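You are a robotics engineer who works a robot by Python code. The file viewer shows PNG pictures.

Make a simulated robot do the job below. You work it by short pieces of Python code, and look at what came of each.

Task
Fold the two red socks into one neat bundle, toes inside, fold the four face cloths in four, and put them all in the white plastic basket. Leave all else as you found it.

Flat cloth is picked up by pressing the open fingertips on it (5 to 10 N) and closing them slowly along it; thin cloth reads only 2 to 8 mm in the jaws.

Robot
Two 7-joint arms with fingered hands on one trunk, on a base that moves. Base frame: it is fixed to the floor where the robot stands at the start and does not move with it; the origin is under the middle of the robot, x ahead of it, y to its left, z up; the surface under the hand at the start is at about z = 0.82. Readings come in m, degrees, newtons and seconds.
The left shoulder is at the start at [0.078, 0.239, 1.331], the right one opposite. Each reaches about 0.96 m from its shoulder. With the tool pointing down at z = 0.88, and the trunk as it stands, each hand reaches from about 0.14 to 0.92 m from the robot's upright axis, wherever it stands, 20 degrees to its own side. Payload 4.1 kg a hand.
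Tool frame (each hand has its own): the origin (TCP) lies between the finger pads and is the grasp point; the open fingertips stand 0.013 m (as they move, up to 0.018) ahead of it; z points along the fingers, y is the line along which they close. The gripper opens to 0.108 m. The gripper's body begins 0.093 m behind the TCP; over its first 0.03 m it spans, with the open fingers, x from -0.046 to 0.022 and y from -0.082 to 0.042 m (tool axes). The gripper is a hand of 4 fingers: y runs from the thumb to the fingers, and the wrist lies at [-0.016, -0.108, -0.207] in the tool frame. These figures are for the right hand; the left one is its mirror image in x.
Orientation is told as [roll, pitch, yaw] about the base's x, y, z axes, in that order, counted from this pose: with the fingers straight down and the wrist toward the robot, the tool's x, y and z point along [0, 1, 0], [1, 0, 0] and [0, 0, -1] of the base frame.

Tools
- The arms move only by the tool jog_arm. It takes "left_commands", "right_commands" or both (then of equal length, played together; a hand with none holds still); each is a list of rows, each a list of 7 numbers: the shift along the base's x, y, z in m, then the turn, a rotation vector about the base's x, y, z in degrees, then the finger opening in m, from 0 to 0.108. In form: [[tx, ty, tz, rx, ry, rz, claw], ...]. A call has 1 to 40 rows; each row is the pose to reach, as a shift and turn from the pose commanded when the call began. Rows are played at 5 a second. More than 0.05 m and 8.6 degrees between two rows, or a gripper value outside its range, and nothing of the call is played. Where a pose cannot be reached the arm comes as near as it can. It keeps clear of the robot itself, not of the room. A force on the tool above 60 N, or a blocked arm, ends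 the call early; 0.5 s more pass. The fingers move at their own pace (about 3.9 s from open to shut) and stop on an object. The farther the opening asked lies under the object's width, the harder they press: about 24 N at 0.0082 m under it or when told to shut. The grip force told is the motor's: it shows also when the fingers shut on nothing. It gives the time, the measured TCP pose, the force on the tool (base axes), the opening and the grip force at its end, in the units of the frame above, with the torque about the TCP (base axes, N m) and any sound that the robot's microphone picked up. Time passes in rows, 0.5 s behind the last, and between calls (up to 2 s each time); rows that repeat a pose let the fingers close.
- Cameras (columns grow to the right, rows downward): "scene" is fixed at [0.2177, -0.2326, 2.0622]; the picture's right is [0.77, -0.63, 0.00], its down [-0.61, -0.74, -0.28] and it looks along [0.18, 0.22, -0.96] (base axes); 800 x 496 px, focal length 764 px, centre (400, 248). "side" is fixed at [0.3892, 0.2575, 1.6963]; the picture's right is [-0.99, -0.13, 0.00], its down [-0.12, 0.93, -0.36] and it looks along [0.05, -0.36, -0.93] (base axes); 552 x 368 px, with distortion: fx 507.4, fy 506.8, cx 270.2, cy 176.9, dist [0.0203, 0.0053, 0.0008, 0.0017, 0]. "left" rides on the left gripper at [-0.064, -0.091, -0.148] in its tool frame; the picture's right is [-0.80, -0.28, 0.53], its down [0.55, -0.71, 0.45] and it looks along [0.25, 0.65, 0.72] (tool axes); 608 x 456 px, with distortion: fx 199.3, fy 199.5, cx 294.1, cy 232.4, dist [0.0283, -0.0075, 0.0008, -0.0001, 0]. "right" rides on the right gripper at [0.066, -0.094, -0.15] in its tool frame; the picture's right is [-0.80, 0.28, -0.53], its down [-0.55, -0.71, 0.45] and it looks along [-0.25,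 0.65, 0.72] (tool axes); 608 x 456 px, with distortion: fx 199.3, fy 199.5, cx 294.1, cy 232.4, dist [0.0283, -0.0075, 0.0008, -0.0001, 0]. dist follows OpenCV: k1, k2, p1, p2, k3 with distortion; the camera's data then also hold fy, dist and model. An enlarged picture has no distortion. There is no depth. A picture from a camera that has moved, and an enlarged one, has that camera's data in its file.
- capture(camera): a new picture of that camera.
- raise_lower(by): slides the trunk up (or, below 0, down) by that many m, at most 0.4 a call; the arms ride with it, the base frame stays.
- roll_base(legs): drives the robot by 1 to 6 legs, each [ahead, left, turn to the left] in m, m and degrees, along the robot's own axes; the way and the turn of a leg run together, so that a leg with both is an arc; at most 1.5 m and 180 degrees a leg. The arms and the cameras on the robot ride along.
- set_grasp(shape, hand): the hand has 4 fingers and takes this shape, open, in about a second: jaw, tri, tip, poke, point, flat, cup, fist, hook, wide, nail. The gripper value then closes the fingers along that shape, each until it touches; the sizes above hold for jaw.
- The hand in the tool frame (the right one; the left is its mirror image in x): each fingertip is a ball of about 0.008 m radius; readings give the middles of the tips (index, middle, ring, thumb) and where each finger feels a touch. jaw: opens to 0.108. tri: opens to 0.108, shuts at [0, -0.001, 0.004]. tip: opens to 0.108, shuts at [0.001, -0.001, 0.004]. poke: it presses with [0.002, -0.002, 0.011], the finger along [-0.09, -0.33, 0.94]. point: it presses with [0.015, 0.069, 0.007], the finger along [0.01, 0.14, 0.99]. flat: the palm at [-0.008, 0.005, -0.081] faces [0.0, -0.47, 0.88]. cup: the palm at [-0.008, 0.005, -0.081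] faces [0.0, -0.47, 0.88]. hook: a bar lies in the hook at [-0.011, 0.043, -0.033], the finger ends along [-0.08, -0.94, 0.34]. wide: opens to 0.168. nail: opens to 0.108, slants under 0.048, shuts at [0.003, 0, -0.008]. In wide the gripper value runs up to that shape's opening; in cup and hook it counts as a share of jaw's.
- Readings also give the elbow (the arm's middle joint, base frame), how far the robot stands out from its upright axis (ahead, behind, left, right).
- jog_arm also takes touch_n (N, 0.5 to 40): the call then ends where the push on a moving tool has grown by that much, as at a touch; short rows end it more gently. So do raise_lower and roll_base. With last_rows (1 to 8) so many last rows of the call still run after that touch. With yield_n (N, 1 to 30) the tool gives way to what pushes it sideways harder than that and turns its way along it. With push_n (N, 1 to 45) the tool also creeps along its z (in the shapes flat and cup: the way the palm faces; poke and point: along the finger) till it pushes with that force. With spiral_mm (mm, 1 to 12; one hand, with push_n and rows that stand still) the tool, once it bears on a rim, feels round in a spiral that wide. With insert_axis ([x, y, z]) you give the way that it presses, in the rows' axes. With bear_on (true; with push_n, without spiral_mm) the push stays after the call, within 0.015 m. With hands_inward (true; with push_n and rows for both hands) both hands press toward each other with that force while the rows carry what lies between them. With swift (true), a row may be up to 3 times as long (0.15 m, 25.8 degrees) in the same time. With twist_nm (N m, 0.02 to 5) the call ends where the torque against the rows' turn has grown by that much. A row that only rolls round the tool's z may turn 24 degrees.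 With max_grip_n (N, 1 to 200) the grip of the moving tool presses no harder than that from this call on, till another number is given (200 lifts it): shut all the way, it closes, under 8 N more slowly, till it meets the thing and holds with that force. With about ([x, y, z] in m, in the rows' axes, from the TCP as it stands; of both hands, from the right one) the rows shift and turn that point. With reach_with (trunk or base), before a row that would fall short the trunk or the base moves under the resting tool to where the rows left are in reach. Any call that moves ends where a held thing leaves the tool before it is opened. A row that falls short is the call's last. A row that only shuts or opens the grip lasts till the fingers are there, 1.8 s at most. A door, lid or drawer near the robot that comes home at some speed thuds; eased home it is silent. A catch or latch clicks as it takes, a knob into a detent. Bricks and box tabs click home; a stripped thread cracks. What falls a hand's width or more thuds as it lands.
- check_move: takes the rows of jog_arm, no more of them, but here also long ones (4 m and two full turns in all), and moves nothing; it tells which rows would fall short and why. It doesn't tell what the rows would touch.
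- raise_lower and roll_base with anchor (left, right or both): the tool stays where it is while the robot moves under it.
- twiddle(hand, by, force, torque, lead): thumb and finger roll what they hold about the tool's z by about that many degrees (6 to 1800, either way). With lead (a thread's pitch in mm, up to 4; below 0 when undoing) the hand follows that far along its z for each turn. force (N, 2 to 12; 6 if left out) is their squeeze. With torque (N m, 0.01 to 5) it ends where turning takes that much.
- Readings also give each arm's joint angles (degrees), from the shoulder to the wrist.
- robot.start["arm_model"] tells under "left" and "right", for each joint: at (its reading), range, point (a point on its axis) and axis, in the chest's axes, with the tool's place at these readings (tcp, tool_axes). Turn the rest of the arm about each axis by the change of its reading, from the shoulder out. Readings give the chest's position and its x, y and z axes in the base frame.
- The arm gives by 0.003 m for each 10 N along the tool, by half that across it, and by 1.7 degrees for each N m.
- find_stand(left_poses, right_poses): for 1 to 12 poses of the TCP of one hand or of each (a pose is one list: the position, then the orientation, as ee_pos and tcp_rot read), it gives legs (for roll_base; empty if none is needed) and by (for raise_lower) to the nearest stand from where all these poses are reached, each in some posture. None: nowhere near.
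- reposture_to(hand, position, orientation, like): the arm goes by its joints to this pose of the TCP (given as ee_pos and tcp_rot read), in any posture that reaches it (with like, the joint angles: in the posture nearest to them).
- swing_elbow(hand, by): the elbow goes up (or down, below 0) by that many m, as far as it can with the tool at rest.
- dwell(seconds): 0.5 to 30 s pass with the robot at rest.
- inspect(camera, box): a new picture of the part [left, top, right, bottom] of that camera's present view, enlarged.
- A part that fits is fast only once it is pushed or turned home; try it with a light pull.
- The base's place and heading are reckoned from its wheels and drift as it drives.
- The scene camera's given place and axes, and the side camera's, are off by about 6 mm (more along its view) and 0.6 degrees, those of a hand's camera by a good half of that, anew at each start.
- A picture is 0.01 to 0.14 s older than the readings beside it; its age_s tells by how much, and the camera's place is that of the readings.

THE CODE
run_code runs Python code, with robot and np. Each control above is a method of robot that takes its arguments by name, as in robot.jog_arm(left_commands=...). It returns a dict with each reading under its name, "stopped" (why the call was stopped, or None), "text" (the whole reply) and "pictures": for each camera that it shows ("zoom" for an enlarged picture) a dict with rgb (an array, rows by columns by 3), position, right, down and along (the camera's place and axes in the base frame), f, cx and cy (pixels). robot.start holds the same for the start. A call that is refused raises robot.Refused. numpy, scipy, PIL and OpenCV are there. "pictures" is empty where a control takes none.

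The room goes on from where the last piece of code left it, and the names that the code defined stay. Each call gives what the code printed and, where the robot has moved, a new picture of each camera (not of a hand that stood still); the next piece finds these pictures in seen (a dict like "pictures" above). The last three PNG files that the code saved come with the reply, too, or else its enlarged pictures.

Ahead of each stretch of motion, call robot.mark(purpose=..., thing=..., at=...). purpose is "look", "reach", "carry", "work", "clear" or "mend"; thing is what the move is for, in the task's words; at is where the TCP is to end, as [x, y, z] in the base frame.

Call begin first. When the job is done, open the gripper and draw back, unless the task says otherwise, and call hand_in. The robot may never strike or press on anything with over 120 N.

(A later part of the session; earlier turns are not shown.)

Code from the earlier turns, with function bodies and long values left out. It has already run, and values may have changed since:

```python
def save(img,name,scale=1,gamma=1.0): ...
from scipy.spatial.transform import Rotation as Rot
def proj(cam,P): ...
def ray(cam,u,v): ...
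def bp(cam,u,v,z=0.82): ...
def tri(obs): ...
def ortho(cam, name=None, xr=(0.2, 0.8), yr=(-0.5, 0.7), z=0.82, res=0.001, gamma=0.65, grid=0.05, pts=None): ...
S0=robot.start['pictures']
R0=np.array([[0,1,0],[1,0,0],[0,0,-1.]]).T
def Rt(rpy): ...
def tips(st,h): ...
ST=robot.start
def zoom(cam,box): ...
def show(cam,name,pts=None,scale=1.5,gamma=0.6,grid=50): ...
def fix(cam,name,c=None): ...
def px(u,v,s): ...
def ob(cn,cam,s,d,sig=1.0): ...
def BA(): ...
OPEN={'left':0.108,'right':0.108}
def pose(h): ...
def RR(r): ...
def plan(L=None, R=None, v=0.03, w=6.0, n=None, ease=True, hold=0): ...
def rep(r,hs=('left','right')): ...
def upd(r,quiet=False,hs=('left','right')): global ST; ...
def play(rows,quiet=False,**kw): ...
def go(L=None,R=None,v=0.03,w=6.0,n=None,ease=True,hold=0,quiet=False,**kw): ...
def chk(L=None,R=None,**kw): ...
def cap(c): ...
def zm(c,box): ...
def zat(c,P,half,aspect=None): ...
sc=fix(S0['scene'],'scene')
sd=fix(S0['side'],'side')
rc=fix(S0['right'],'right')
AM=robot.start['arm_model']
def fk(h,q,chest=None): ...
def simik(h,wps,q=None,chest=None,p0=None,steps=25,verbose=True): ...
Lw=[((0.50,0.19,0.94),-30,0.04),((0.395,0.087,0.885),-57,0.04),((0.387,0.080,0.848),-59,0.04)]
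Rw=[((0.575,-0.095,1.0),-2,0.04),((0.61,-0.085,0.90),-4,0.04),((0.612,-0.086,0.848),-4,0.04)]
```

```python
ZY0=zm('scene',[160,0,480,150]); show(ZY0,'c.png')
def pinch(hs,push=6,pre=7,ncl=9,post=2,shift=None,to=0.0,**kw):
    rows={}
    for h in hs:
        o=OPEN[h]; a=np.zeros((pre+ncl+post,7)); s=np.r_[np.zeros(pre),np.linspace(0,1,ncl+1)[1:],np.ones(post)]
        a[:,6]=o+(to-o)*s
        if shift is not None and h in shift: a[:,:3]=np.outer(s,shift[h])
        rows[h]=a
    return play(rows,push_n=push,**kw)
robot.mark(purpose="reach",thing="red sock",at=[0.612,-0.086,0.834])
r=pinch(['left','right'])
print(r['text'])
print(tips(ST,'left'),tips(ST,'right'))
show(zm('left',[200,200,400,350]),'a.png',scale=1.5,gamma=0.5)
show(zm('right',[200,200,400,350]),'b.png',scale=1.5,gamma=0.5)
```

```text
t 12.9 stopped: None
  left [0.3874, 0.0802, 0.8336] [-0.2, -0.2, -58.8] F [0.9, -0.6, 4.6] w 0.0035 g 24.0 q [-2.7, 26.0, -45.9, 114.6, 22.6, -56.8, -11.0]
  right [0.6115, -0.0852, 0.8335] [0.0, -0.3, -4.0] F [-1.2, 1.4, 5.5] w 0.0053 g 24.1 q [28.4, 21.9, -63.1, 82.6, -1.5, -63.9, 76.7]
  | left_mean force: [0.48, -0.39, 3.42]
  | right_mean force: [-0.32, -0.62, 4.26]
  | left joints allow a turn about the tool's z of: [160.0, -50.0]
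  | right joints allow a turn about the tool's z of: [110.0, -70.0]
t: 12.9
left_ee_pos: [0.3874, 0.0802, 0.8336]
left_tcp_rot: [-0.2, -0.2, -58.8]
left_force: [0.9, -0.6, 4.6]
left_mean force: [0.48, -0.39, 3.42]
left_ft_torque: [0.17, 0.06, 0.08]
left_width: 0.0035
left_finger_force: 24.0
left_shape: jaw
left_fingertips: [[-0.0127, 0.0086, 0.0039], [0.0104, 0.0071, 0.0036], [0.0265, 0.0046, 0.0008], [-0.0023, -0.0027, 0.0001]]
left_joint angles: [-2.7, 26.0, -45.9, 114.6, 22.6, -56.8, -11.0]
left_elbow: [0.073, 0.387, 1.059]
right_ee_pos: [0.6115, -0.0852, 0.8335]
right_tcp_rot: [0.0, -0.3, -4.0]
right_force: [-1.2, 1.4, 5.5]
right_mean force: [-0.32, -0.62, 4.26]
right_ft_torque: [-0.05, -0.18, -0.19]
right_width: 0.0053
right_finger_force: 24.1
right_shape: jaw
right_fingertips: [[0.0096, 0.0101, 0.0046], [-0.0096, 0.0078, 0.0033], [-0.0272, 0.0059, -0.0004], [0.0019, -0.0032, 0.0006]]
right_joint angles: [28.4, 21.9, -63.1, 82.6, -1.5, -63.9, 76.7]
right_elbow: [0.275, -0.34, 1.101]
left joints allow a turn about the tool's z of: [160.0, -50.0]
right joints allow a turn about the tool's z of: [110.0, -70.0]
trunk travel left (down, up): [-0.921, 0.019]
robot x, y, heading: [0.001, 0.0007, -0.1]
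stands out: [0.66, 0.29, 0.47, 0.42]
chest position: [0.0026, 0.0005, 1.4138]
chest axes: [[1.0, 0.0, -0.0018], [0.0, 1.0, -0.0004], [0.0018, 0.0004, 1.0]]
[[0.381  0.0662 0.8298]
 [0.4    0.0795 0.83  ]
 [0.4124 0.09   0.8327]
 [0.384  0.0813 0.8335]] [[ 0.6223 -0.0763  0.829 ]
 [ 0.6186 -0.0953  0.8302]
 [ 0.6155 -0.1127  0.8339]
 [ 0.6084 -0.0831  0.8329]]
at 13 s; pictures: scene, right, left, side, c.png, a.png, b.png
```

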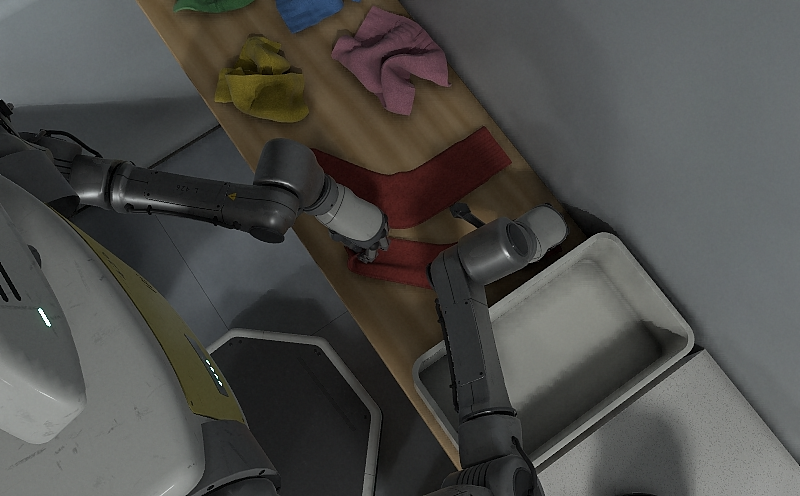

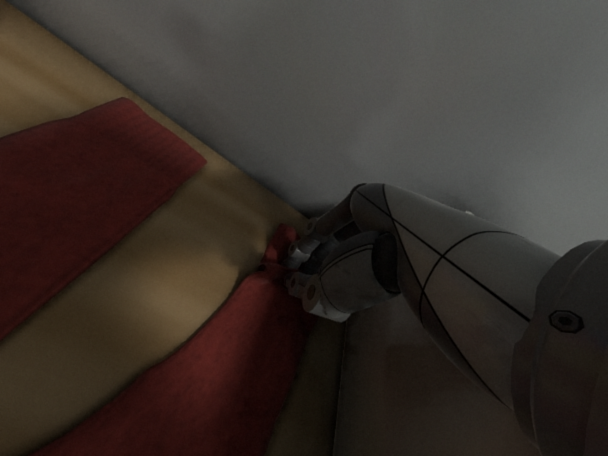

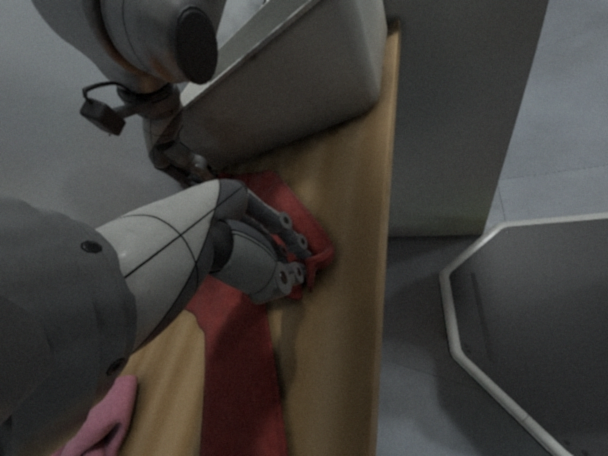

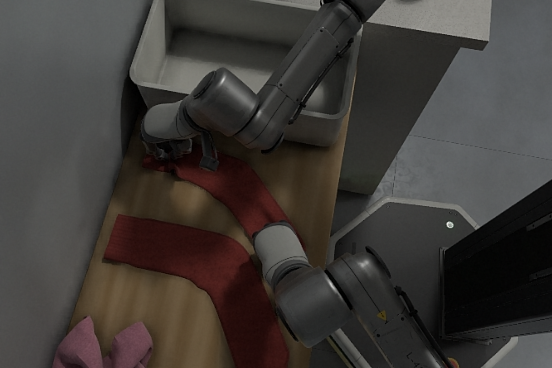

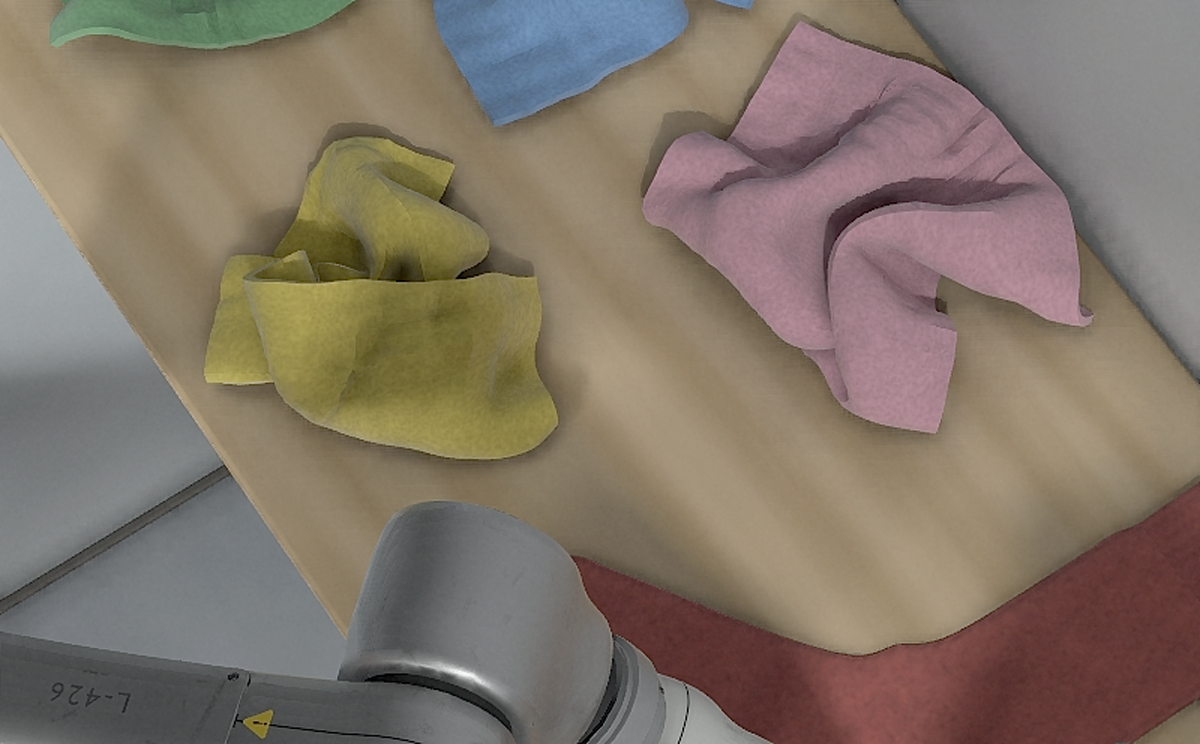

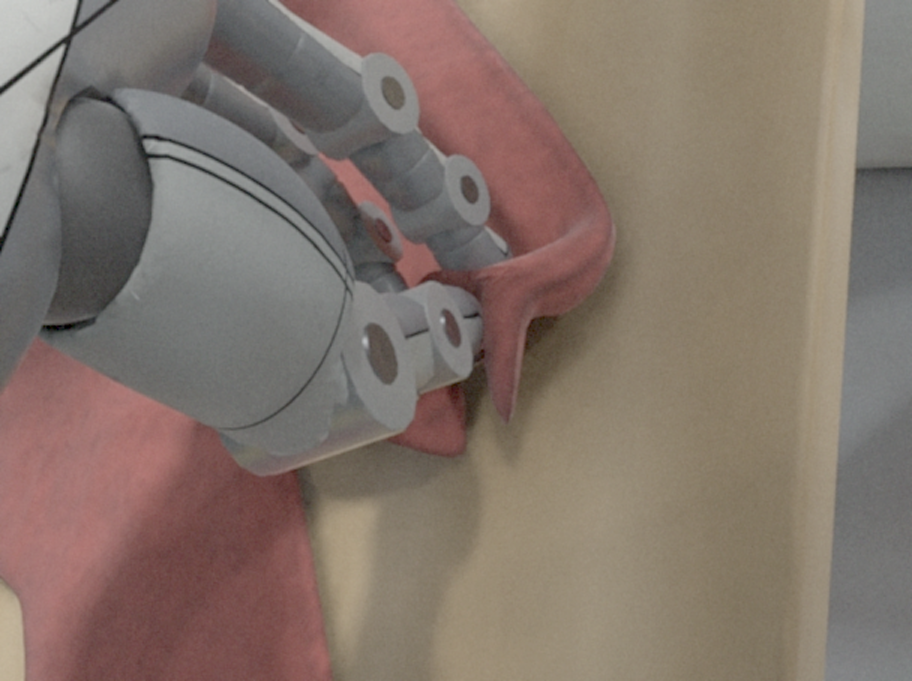

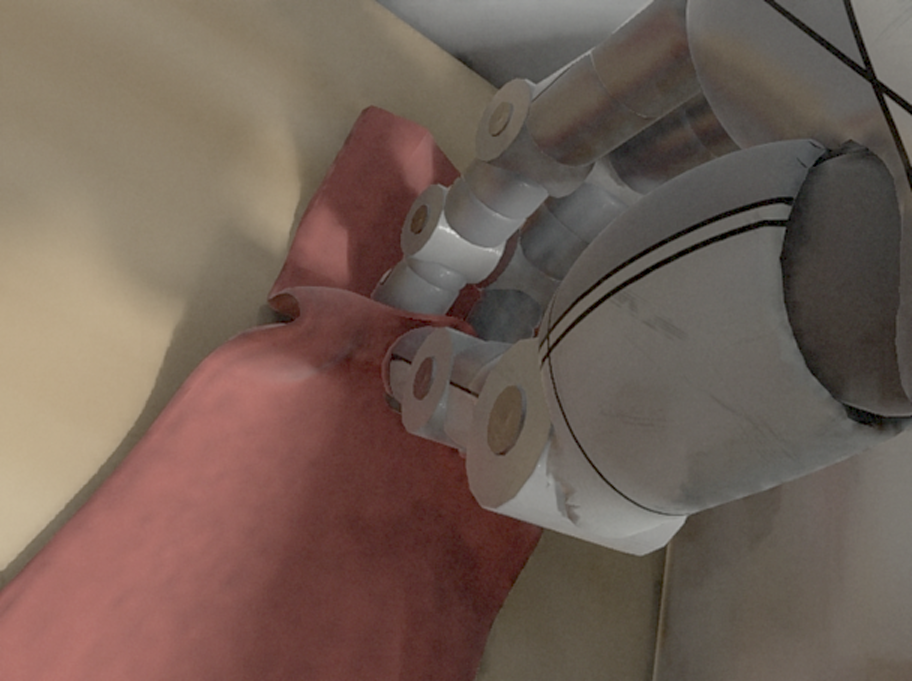

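```python
robot.mark(purpose="carry",thing="red sock",at=[0.6246,0.0885,0.84])
pl=np.array(ST['left_ee_pos']); pr=np.array(ST['right_ee_pos']); D=np.array([0.0126,0.1745,0]); cdir=np.array([0.804,-0.594,0]); hd=np.array([-0.594,-0.804,0])
TL=pl+D; TR=pr+D
up=np.array([0,0,1.])
r=go([(pl+0.035*up+0.003*cdir,),(pl+0.085*up+0.25*D+0.003*cdir,),(TL+0.05*hd+0.10*up+0.003*cdir,)],
     [(pr+0.035*up-0.003*cdir,),(pr+0.085*up+0.25*D-0.003*cdir,),(TR+0.05*hd+0.10*up-0.003*cdir,)],v=0.015)
show(zm('scene',[260,90,600,300]),'a.png')
show(zm('side',[80,130,380,368]),'b.png',scale=2)
```

```text
t 17.1 stopped: None
  left [0.3721, 0.2129, 0.9314] [-0.2, 0.0, -58.9] F [0.1, -0.2, 0.8] w 0.0 g 24.2 q [-8.1, 46.5, -32.3, 133.6, 40.3, -59.9, -12.4]
  right [0.5917, 0.0507, 0.9303] [-0.2, 0.0, -4.0] F [-1.1, -1.6, 0.8] w 0.0024 g 24.6 q [35.5, 9.6, -64.1, 88.3, -0.6, -84.0, 77.4]
  | left joints allow a turn about the tool's z of: [130.0, -90.0]
  | right joints allow a turn about the tool's z of: [50.0, -170.0]
at 17 s; pictures: scene, right, left, side, a.png, b.png
```

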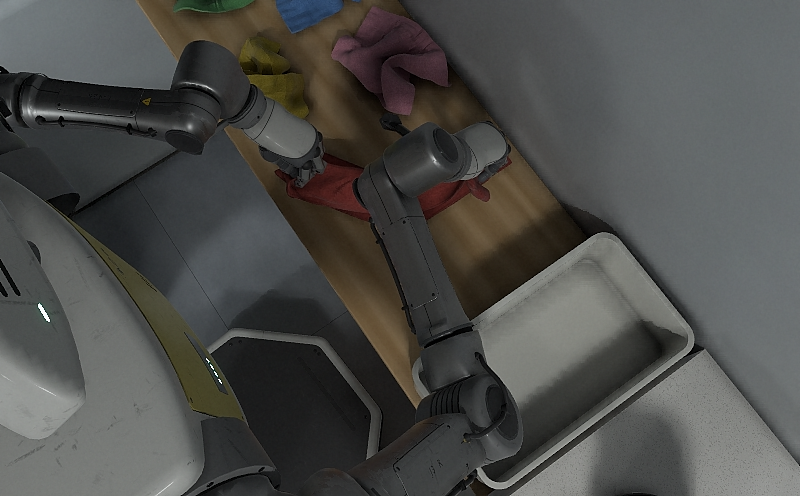

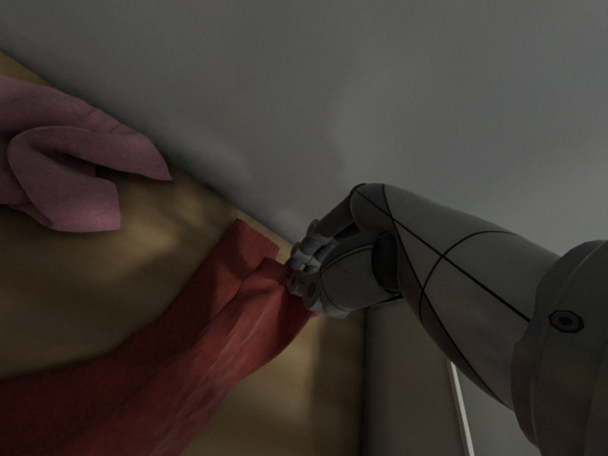

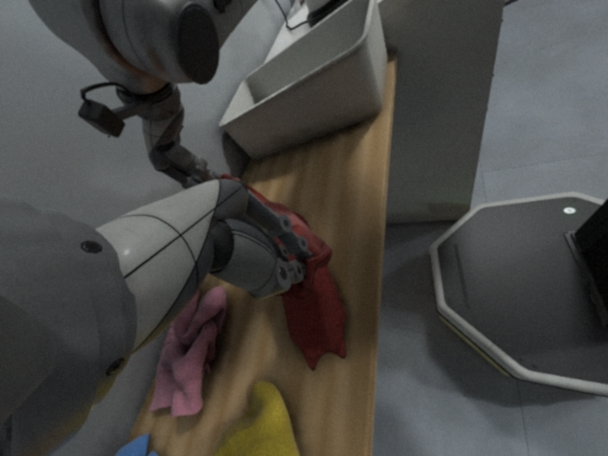

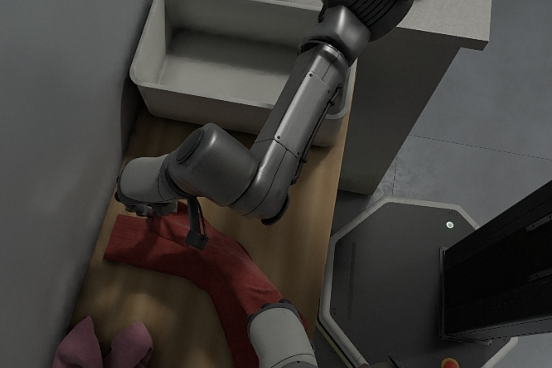

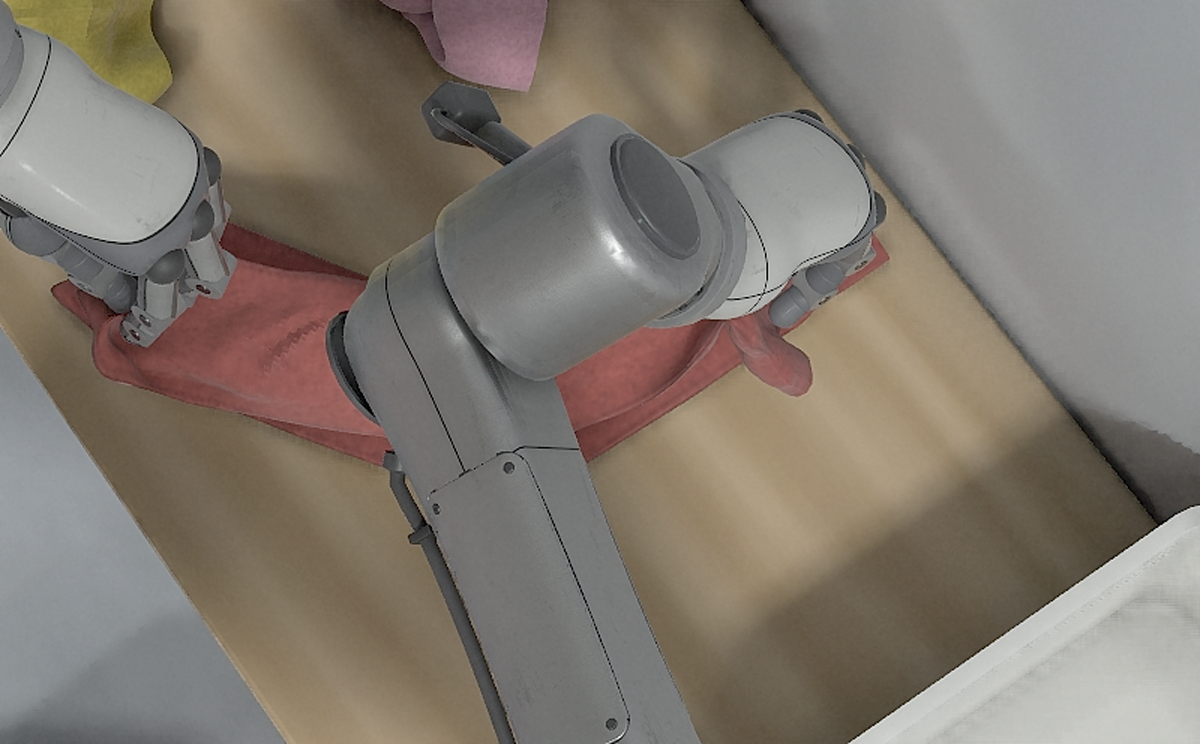

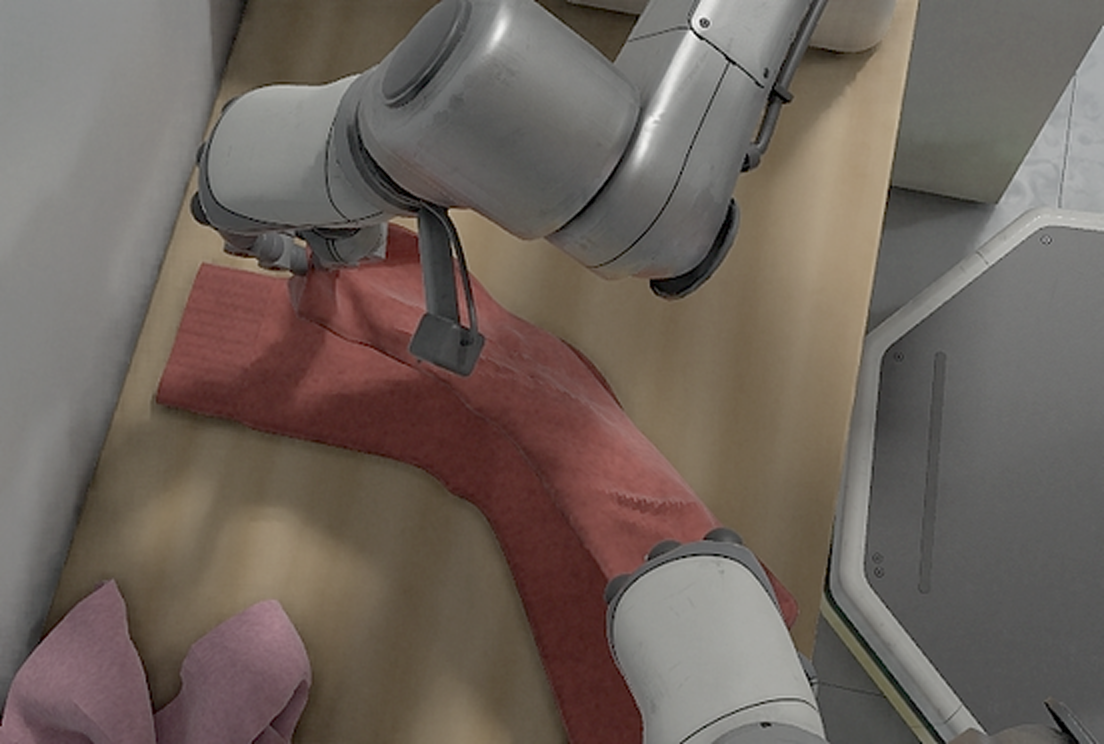

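```python
r=go([((0.385,0.180,0.905),),((0.418,0.203,0.875),)],[((0.596,0.026,0.905),),((0.635,0.062,0.875),)],v=0.012)
show(zm('scene',[260,90,600,300]),'a.png')
show(zm('side',[80,130,380,368]),'b.png',scale=2)
show(zm('right',[100,160,400,400]),'c.png',scale=1.5,gamma=0.5)
```

```text
t 19.8 stopped: None
  left [0.4178, 0.2029, 0.8752] [-0.2, 0.0, -58.9] F [0.3, -0.7, 0.1] w 0.0 g 23.6 q [-1.9, 41.8, -36.0, 120.6, 41.4, -55.4, -16.7]
  right [0.6348, 0.0617, 0.8753] [-0.2, 0.0, -4.0] F [0.1, -1.9, 0.5] w 0.0024 g 24.1 q [38.5, 5.3, -65.2, 70.4, 0.2, -71.3, 78.8]
  | left joints allow a turn about the tool's z of: [120.0, -80.0]
  | right joints allow a turn about the tool's z of: [40.0, -70.0]
at 20 s; pictures: scene, right, left, side, a.png, b.png, c.png
```

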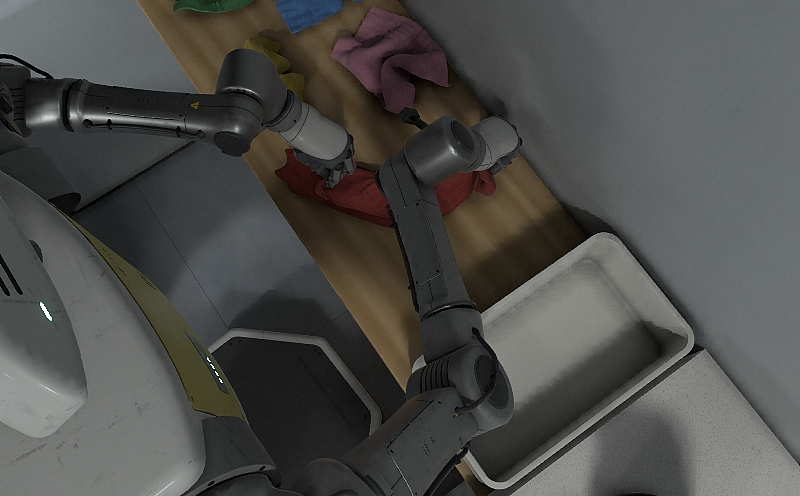

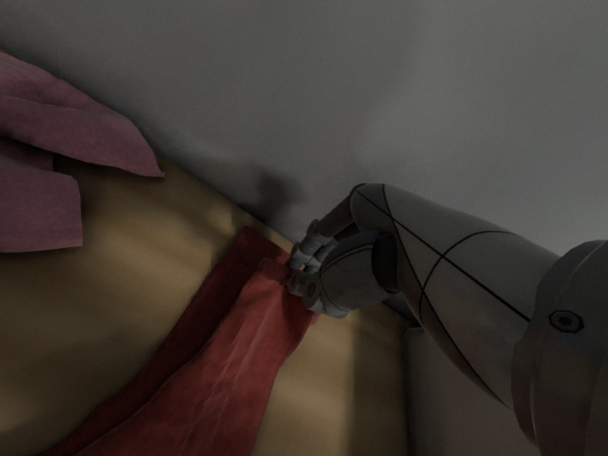

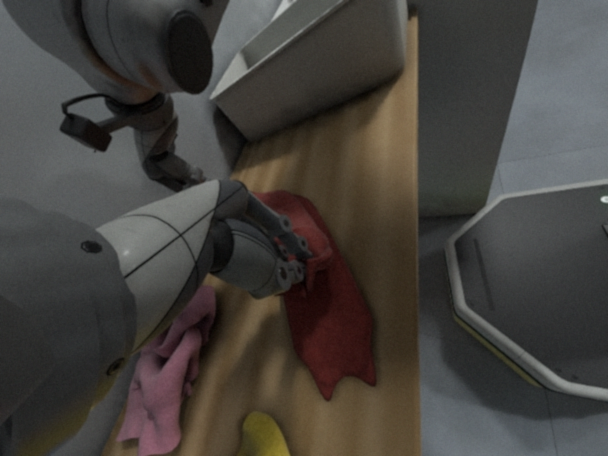

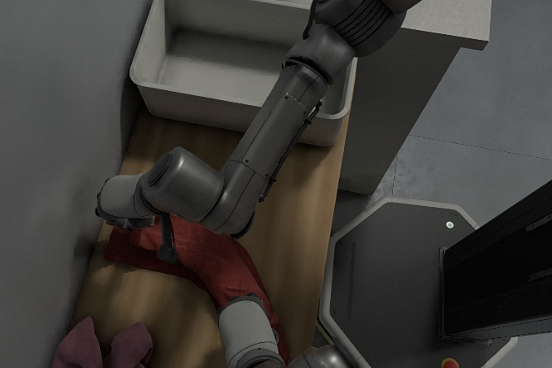

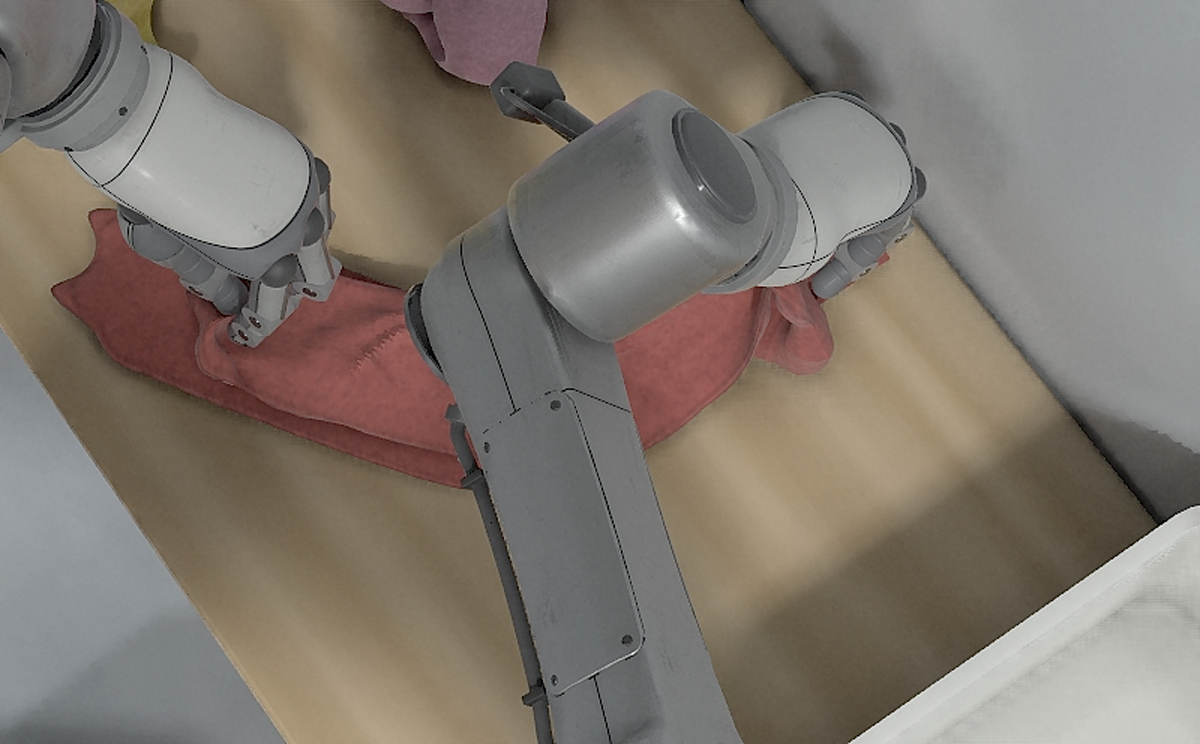

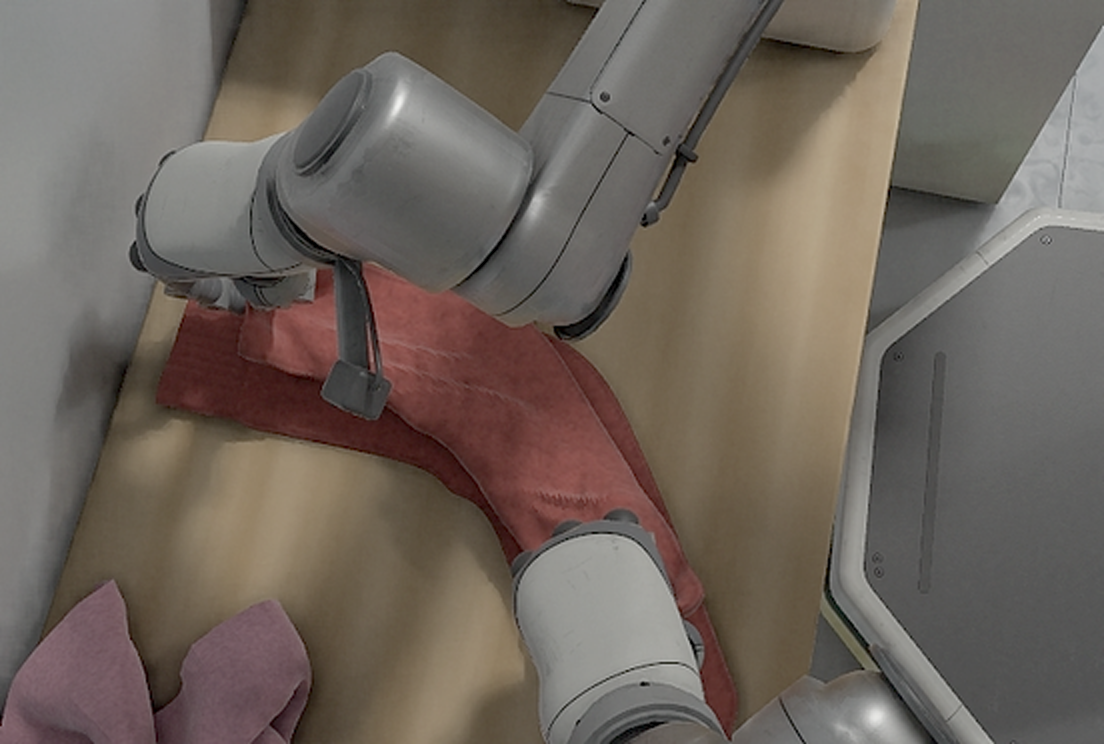

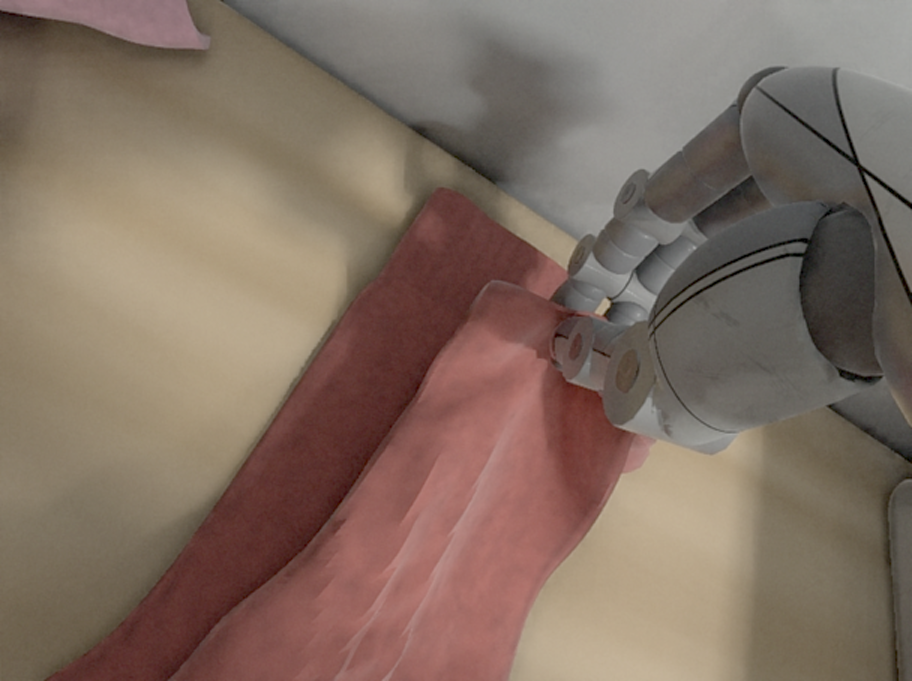

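```python
r=go([((0.402,0.228,0.872),),((0.395,0.250,0.858),),((0.408,0.238,0.840),)],[((0.612,0.074,0.874),),((0.598,0.086,0.857),),((0.600,0.090,0.840),)],v=0.009)
show(zm('scene',[260,90,600,300]),'a.png')
show(zm('left',[180,160,420,400]),'b.png',scale=1.5,gamma=0.5)
show(zm('right',[100,160,400,400]),'c.png',scale=1.5,gamma=0.5)
```

```text
t 22.7 stopped: None
  left [0.4069, 0.2377, 0.8396] [-0.2, 0.0, -58.9] F [-0.8, 1.1, 1.5] w 0.0 g 23.3 q [-4.4, 43.8, -35.3, 115.5, 45.6, -49.2, -23.3]
  right [0.6, 0.0905, 0.8405] [-0.2, 0.0, -4.0] F [-0.5, 0.3, 1.0] w 0.0024 g 24.3 q [35.9, 1.4, -68.8, 65.8, -3.8, -69.4, 83.4]
  | left joints allow a turn about the tool's z of: [120.0, -80.0]
  | right joints allow a turn about the tool's z of: [30.0, -70.0]
at 23 s; pictures: scene, right, left, side, a.png, b.png, c.png
```

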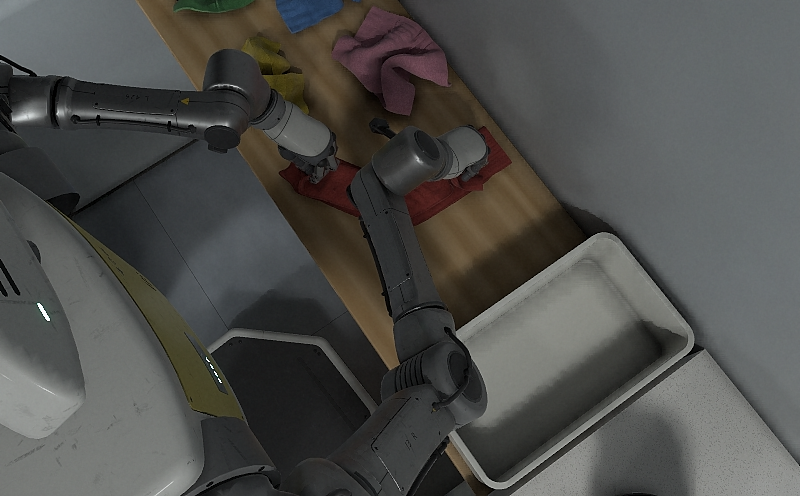

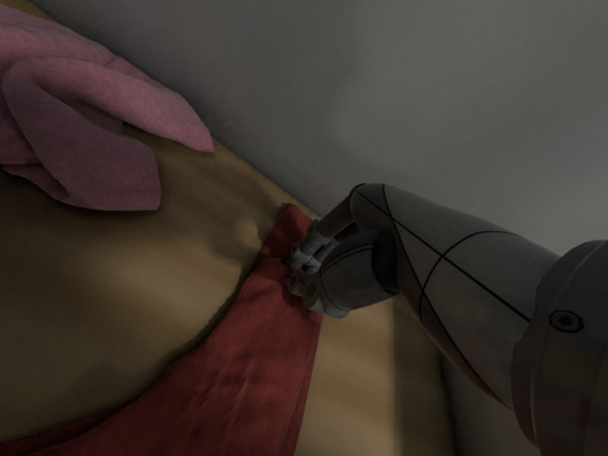

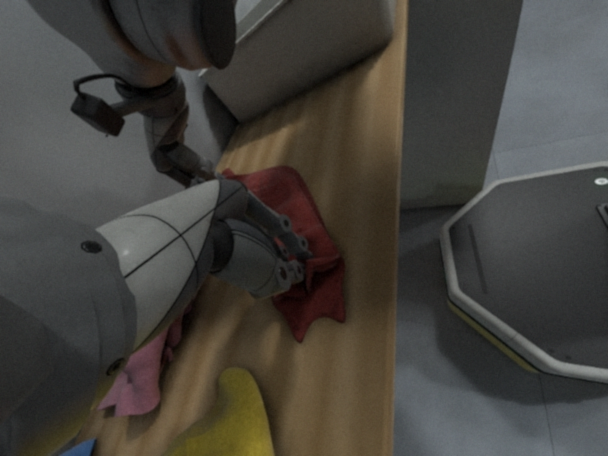

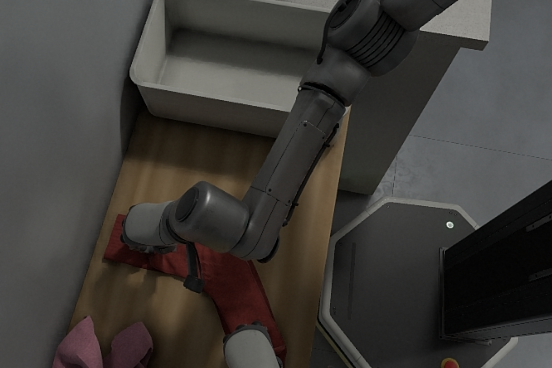

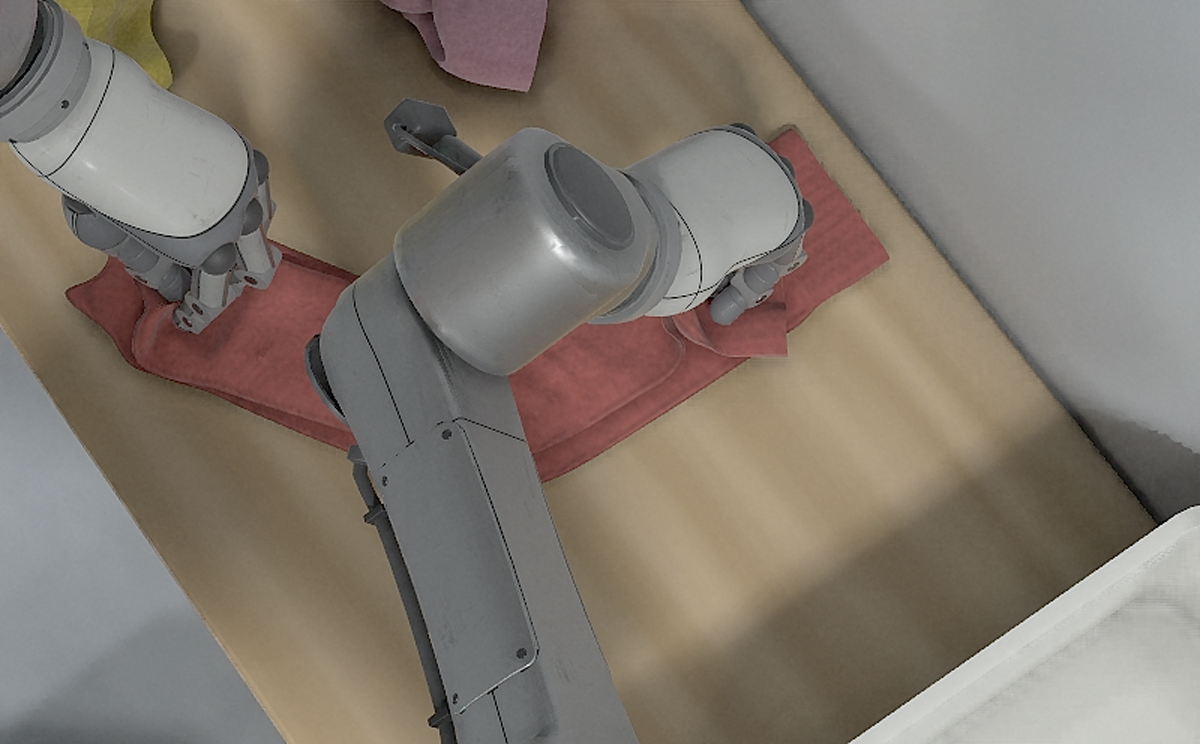

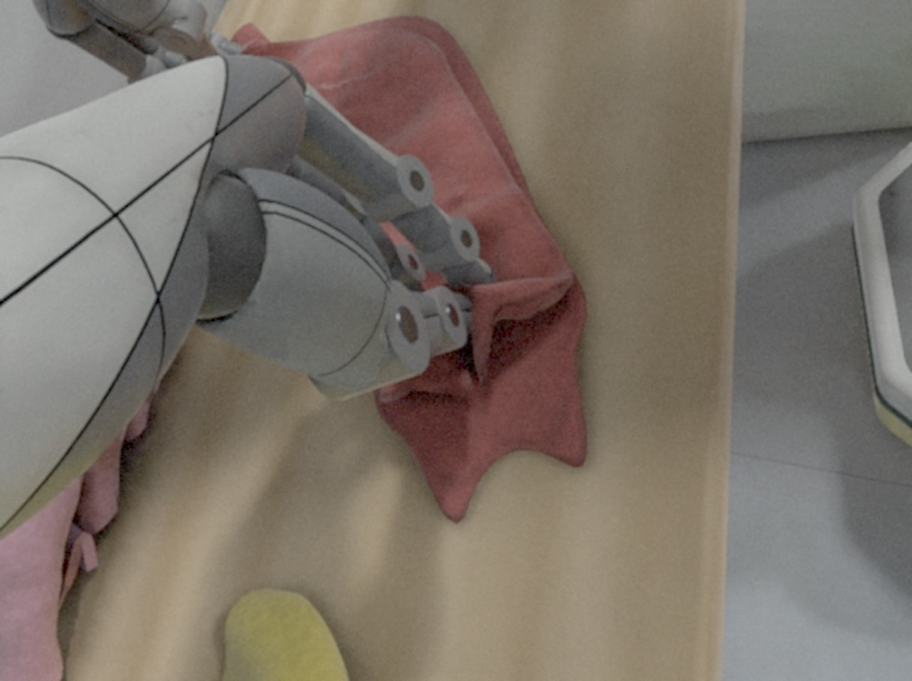

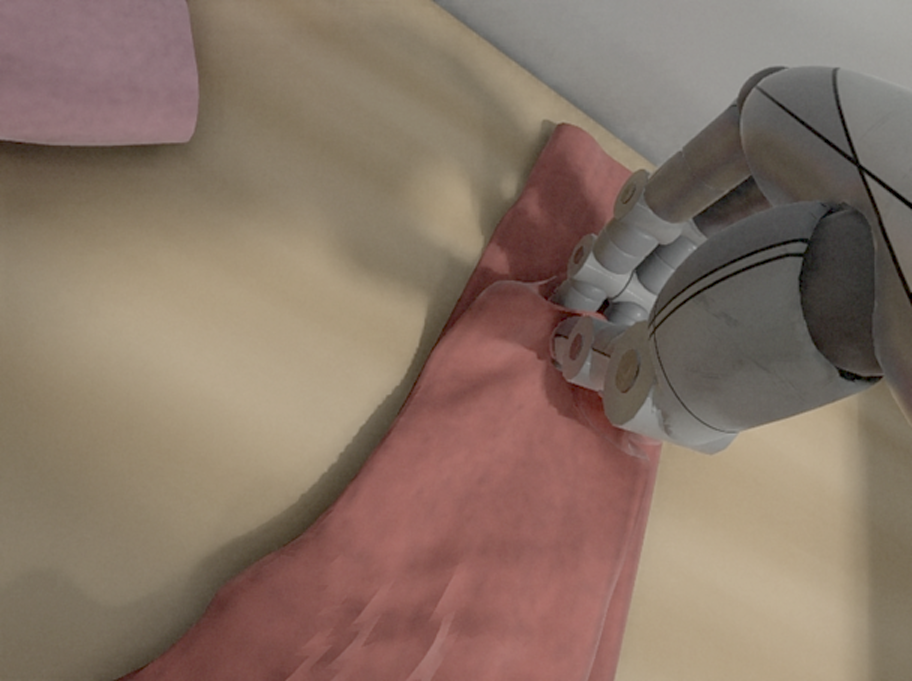

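```python
robot.mark(purpose="clear",thing="red sock",at=[0.622,0.087,0.90])
rows=plan([((0.407,0.238,0.8355),None,0.0),((0.3955,0.257,0.8355),None,0.045)],[((0.600,0.089,0.8355),None,0.0),((0.623,0.086,0.8355),None,0.045)],v=0.003,ease=False,hold=2)
print(rows['left'])
r=play(rows)
show(zm('scene',[260,90,600,300]),'a.png')
show(zm('left',[180,160,420,400]),'b.png',scale=1.5,gamma=0.5)
show(zm('right',[100,160,400,400]),'c.png',scale=1.5,gamma=0.5)
```

```text
[[ 0.0001  0.0001 -0.0029  0.      0.      0.      0.    ]
 [ 0.0001  0.0003 -0.0041  0.      0.      0.      0.    ]
 [-0.0002  0.001  -0.0041  0.      0.      0.      0.0011]
 [-0.0008  0.0022 -0.0041  0.      0.      0.      0.0036]
 [-0.0018  0.0039 -0.0041  0.      0.      0.      0.0075]
 [-0.0031  0.0061 -0.0041  0.      0.      0.      0.0128]
 [-0.0048  0.0088 -0.0041  0.      0.      0.      0.0192]
 [-0.0067  0.0119 -0.0041  0.      0.      0.      0.0268]
 [-0.0089  0.0154 -0.0041  0.      0.      0.      0.0354]
 [-0.0114  0.0193 -0.0041  0.      0.      0.      0.045 ]
 [-0.0114  0.0193 -0.0041  0.      0.      0.      0.045 ]
 [-0.0114  0.0193 -0.0041  0.      0.      0.      0.045 ]]
t 25.9 stopped: None
  left [0.3963, 0.2568, 0.8361] [-0.2, -0.1, -58.9] F [0.0, -0.2, 3.1] w 0.0532 g 0.1 q [-6.1, 46.3, -34.6, 115.6, 47.9, -46.9, -25.3]
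  right [0.623, 0.0855, 0.835] [-0.2, 0.0, -4.0] F [-1.7, 1.0, 1.6] w 0.0395 g 16.7 q [37.8, 0.5, -67.9, 60.5, -2.4, -65.7, 82.6]
  | left_mean force: [-0.41, 0.07, 2.45]
  | right_mean force: [-1.03, -0.06, 2.29]
  | left joints allow a turn about the tool's z of: [170.0, -80.0]
  | right joints allow a turn about the tool's z of: [30.0, -70.0]
at 27 s; pictures: scene, right, left, side, a.png, b.png, c.png
```

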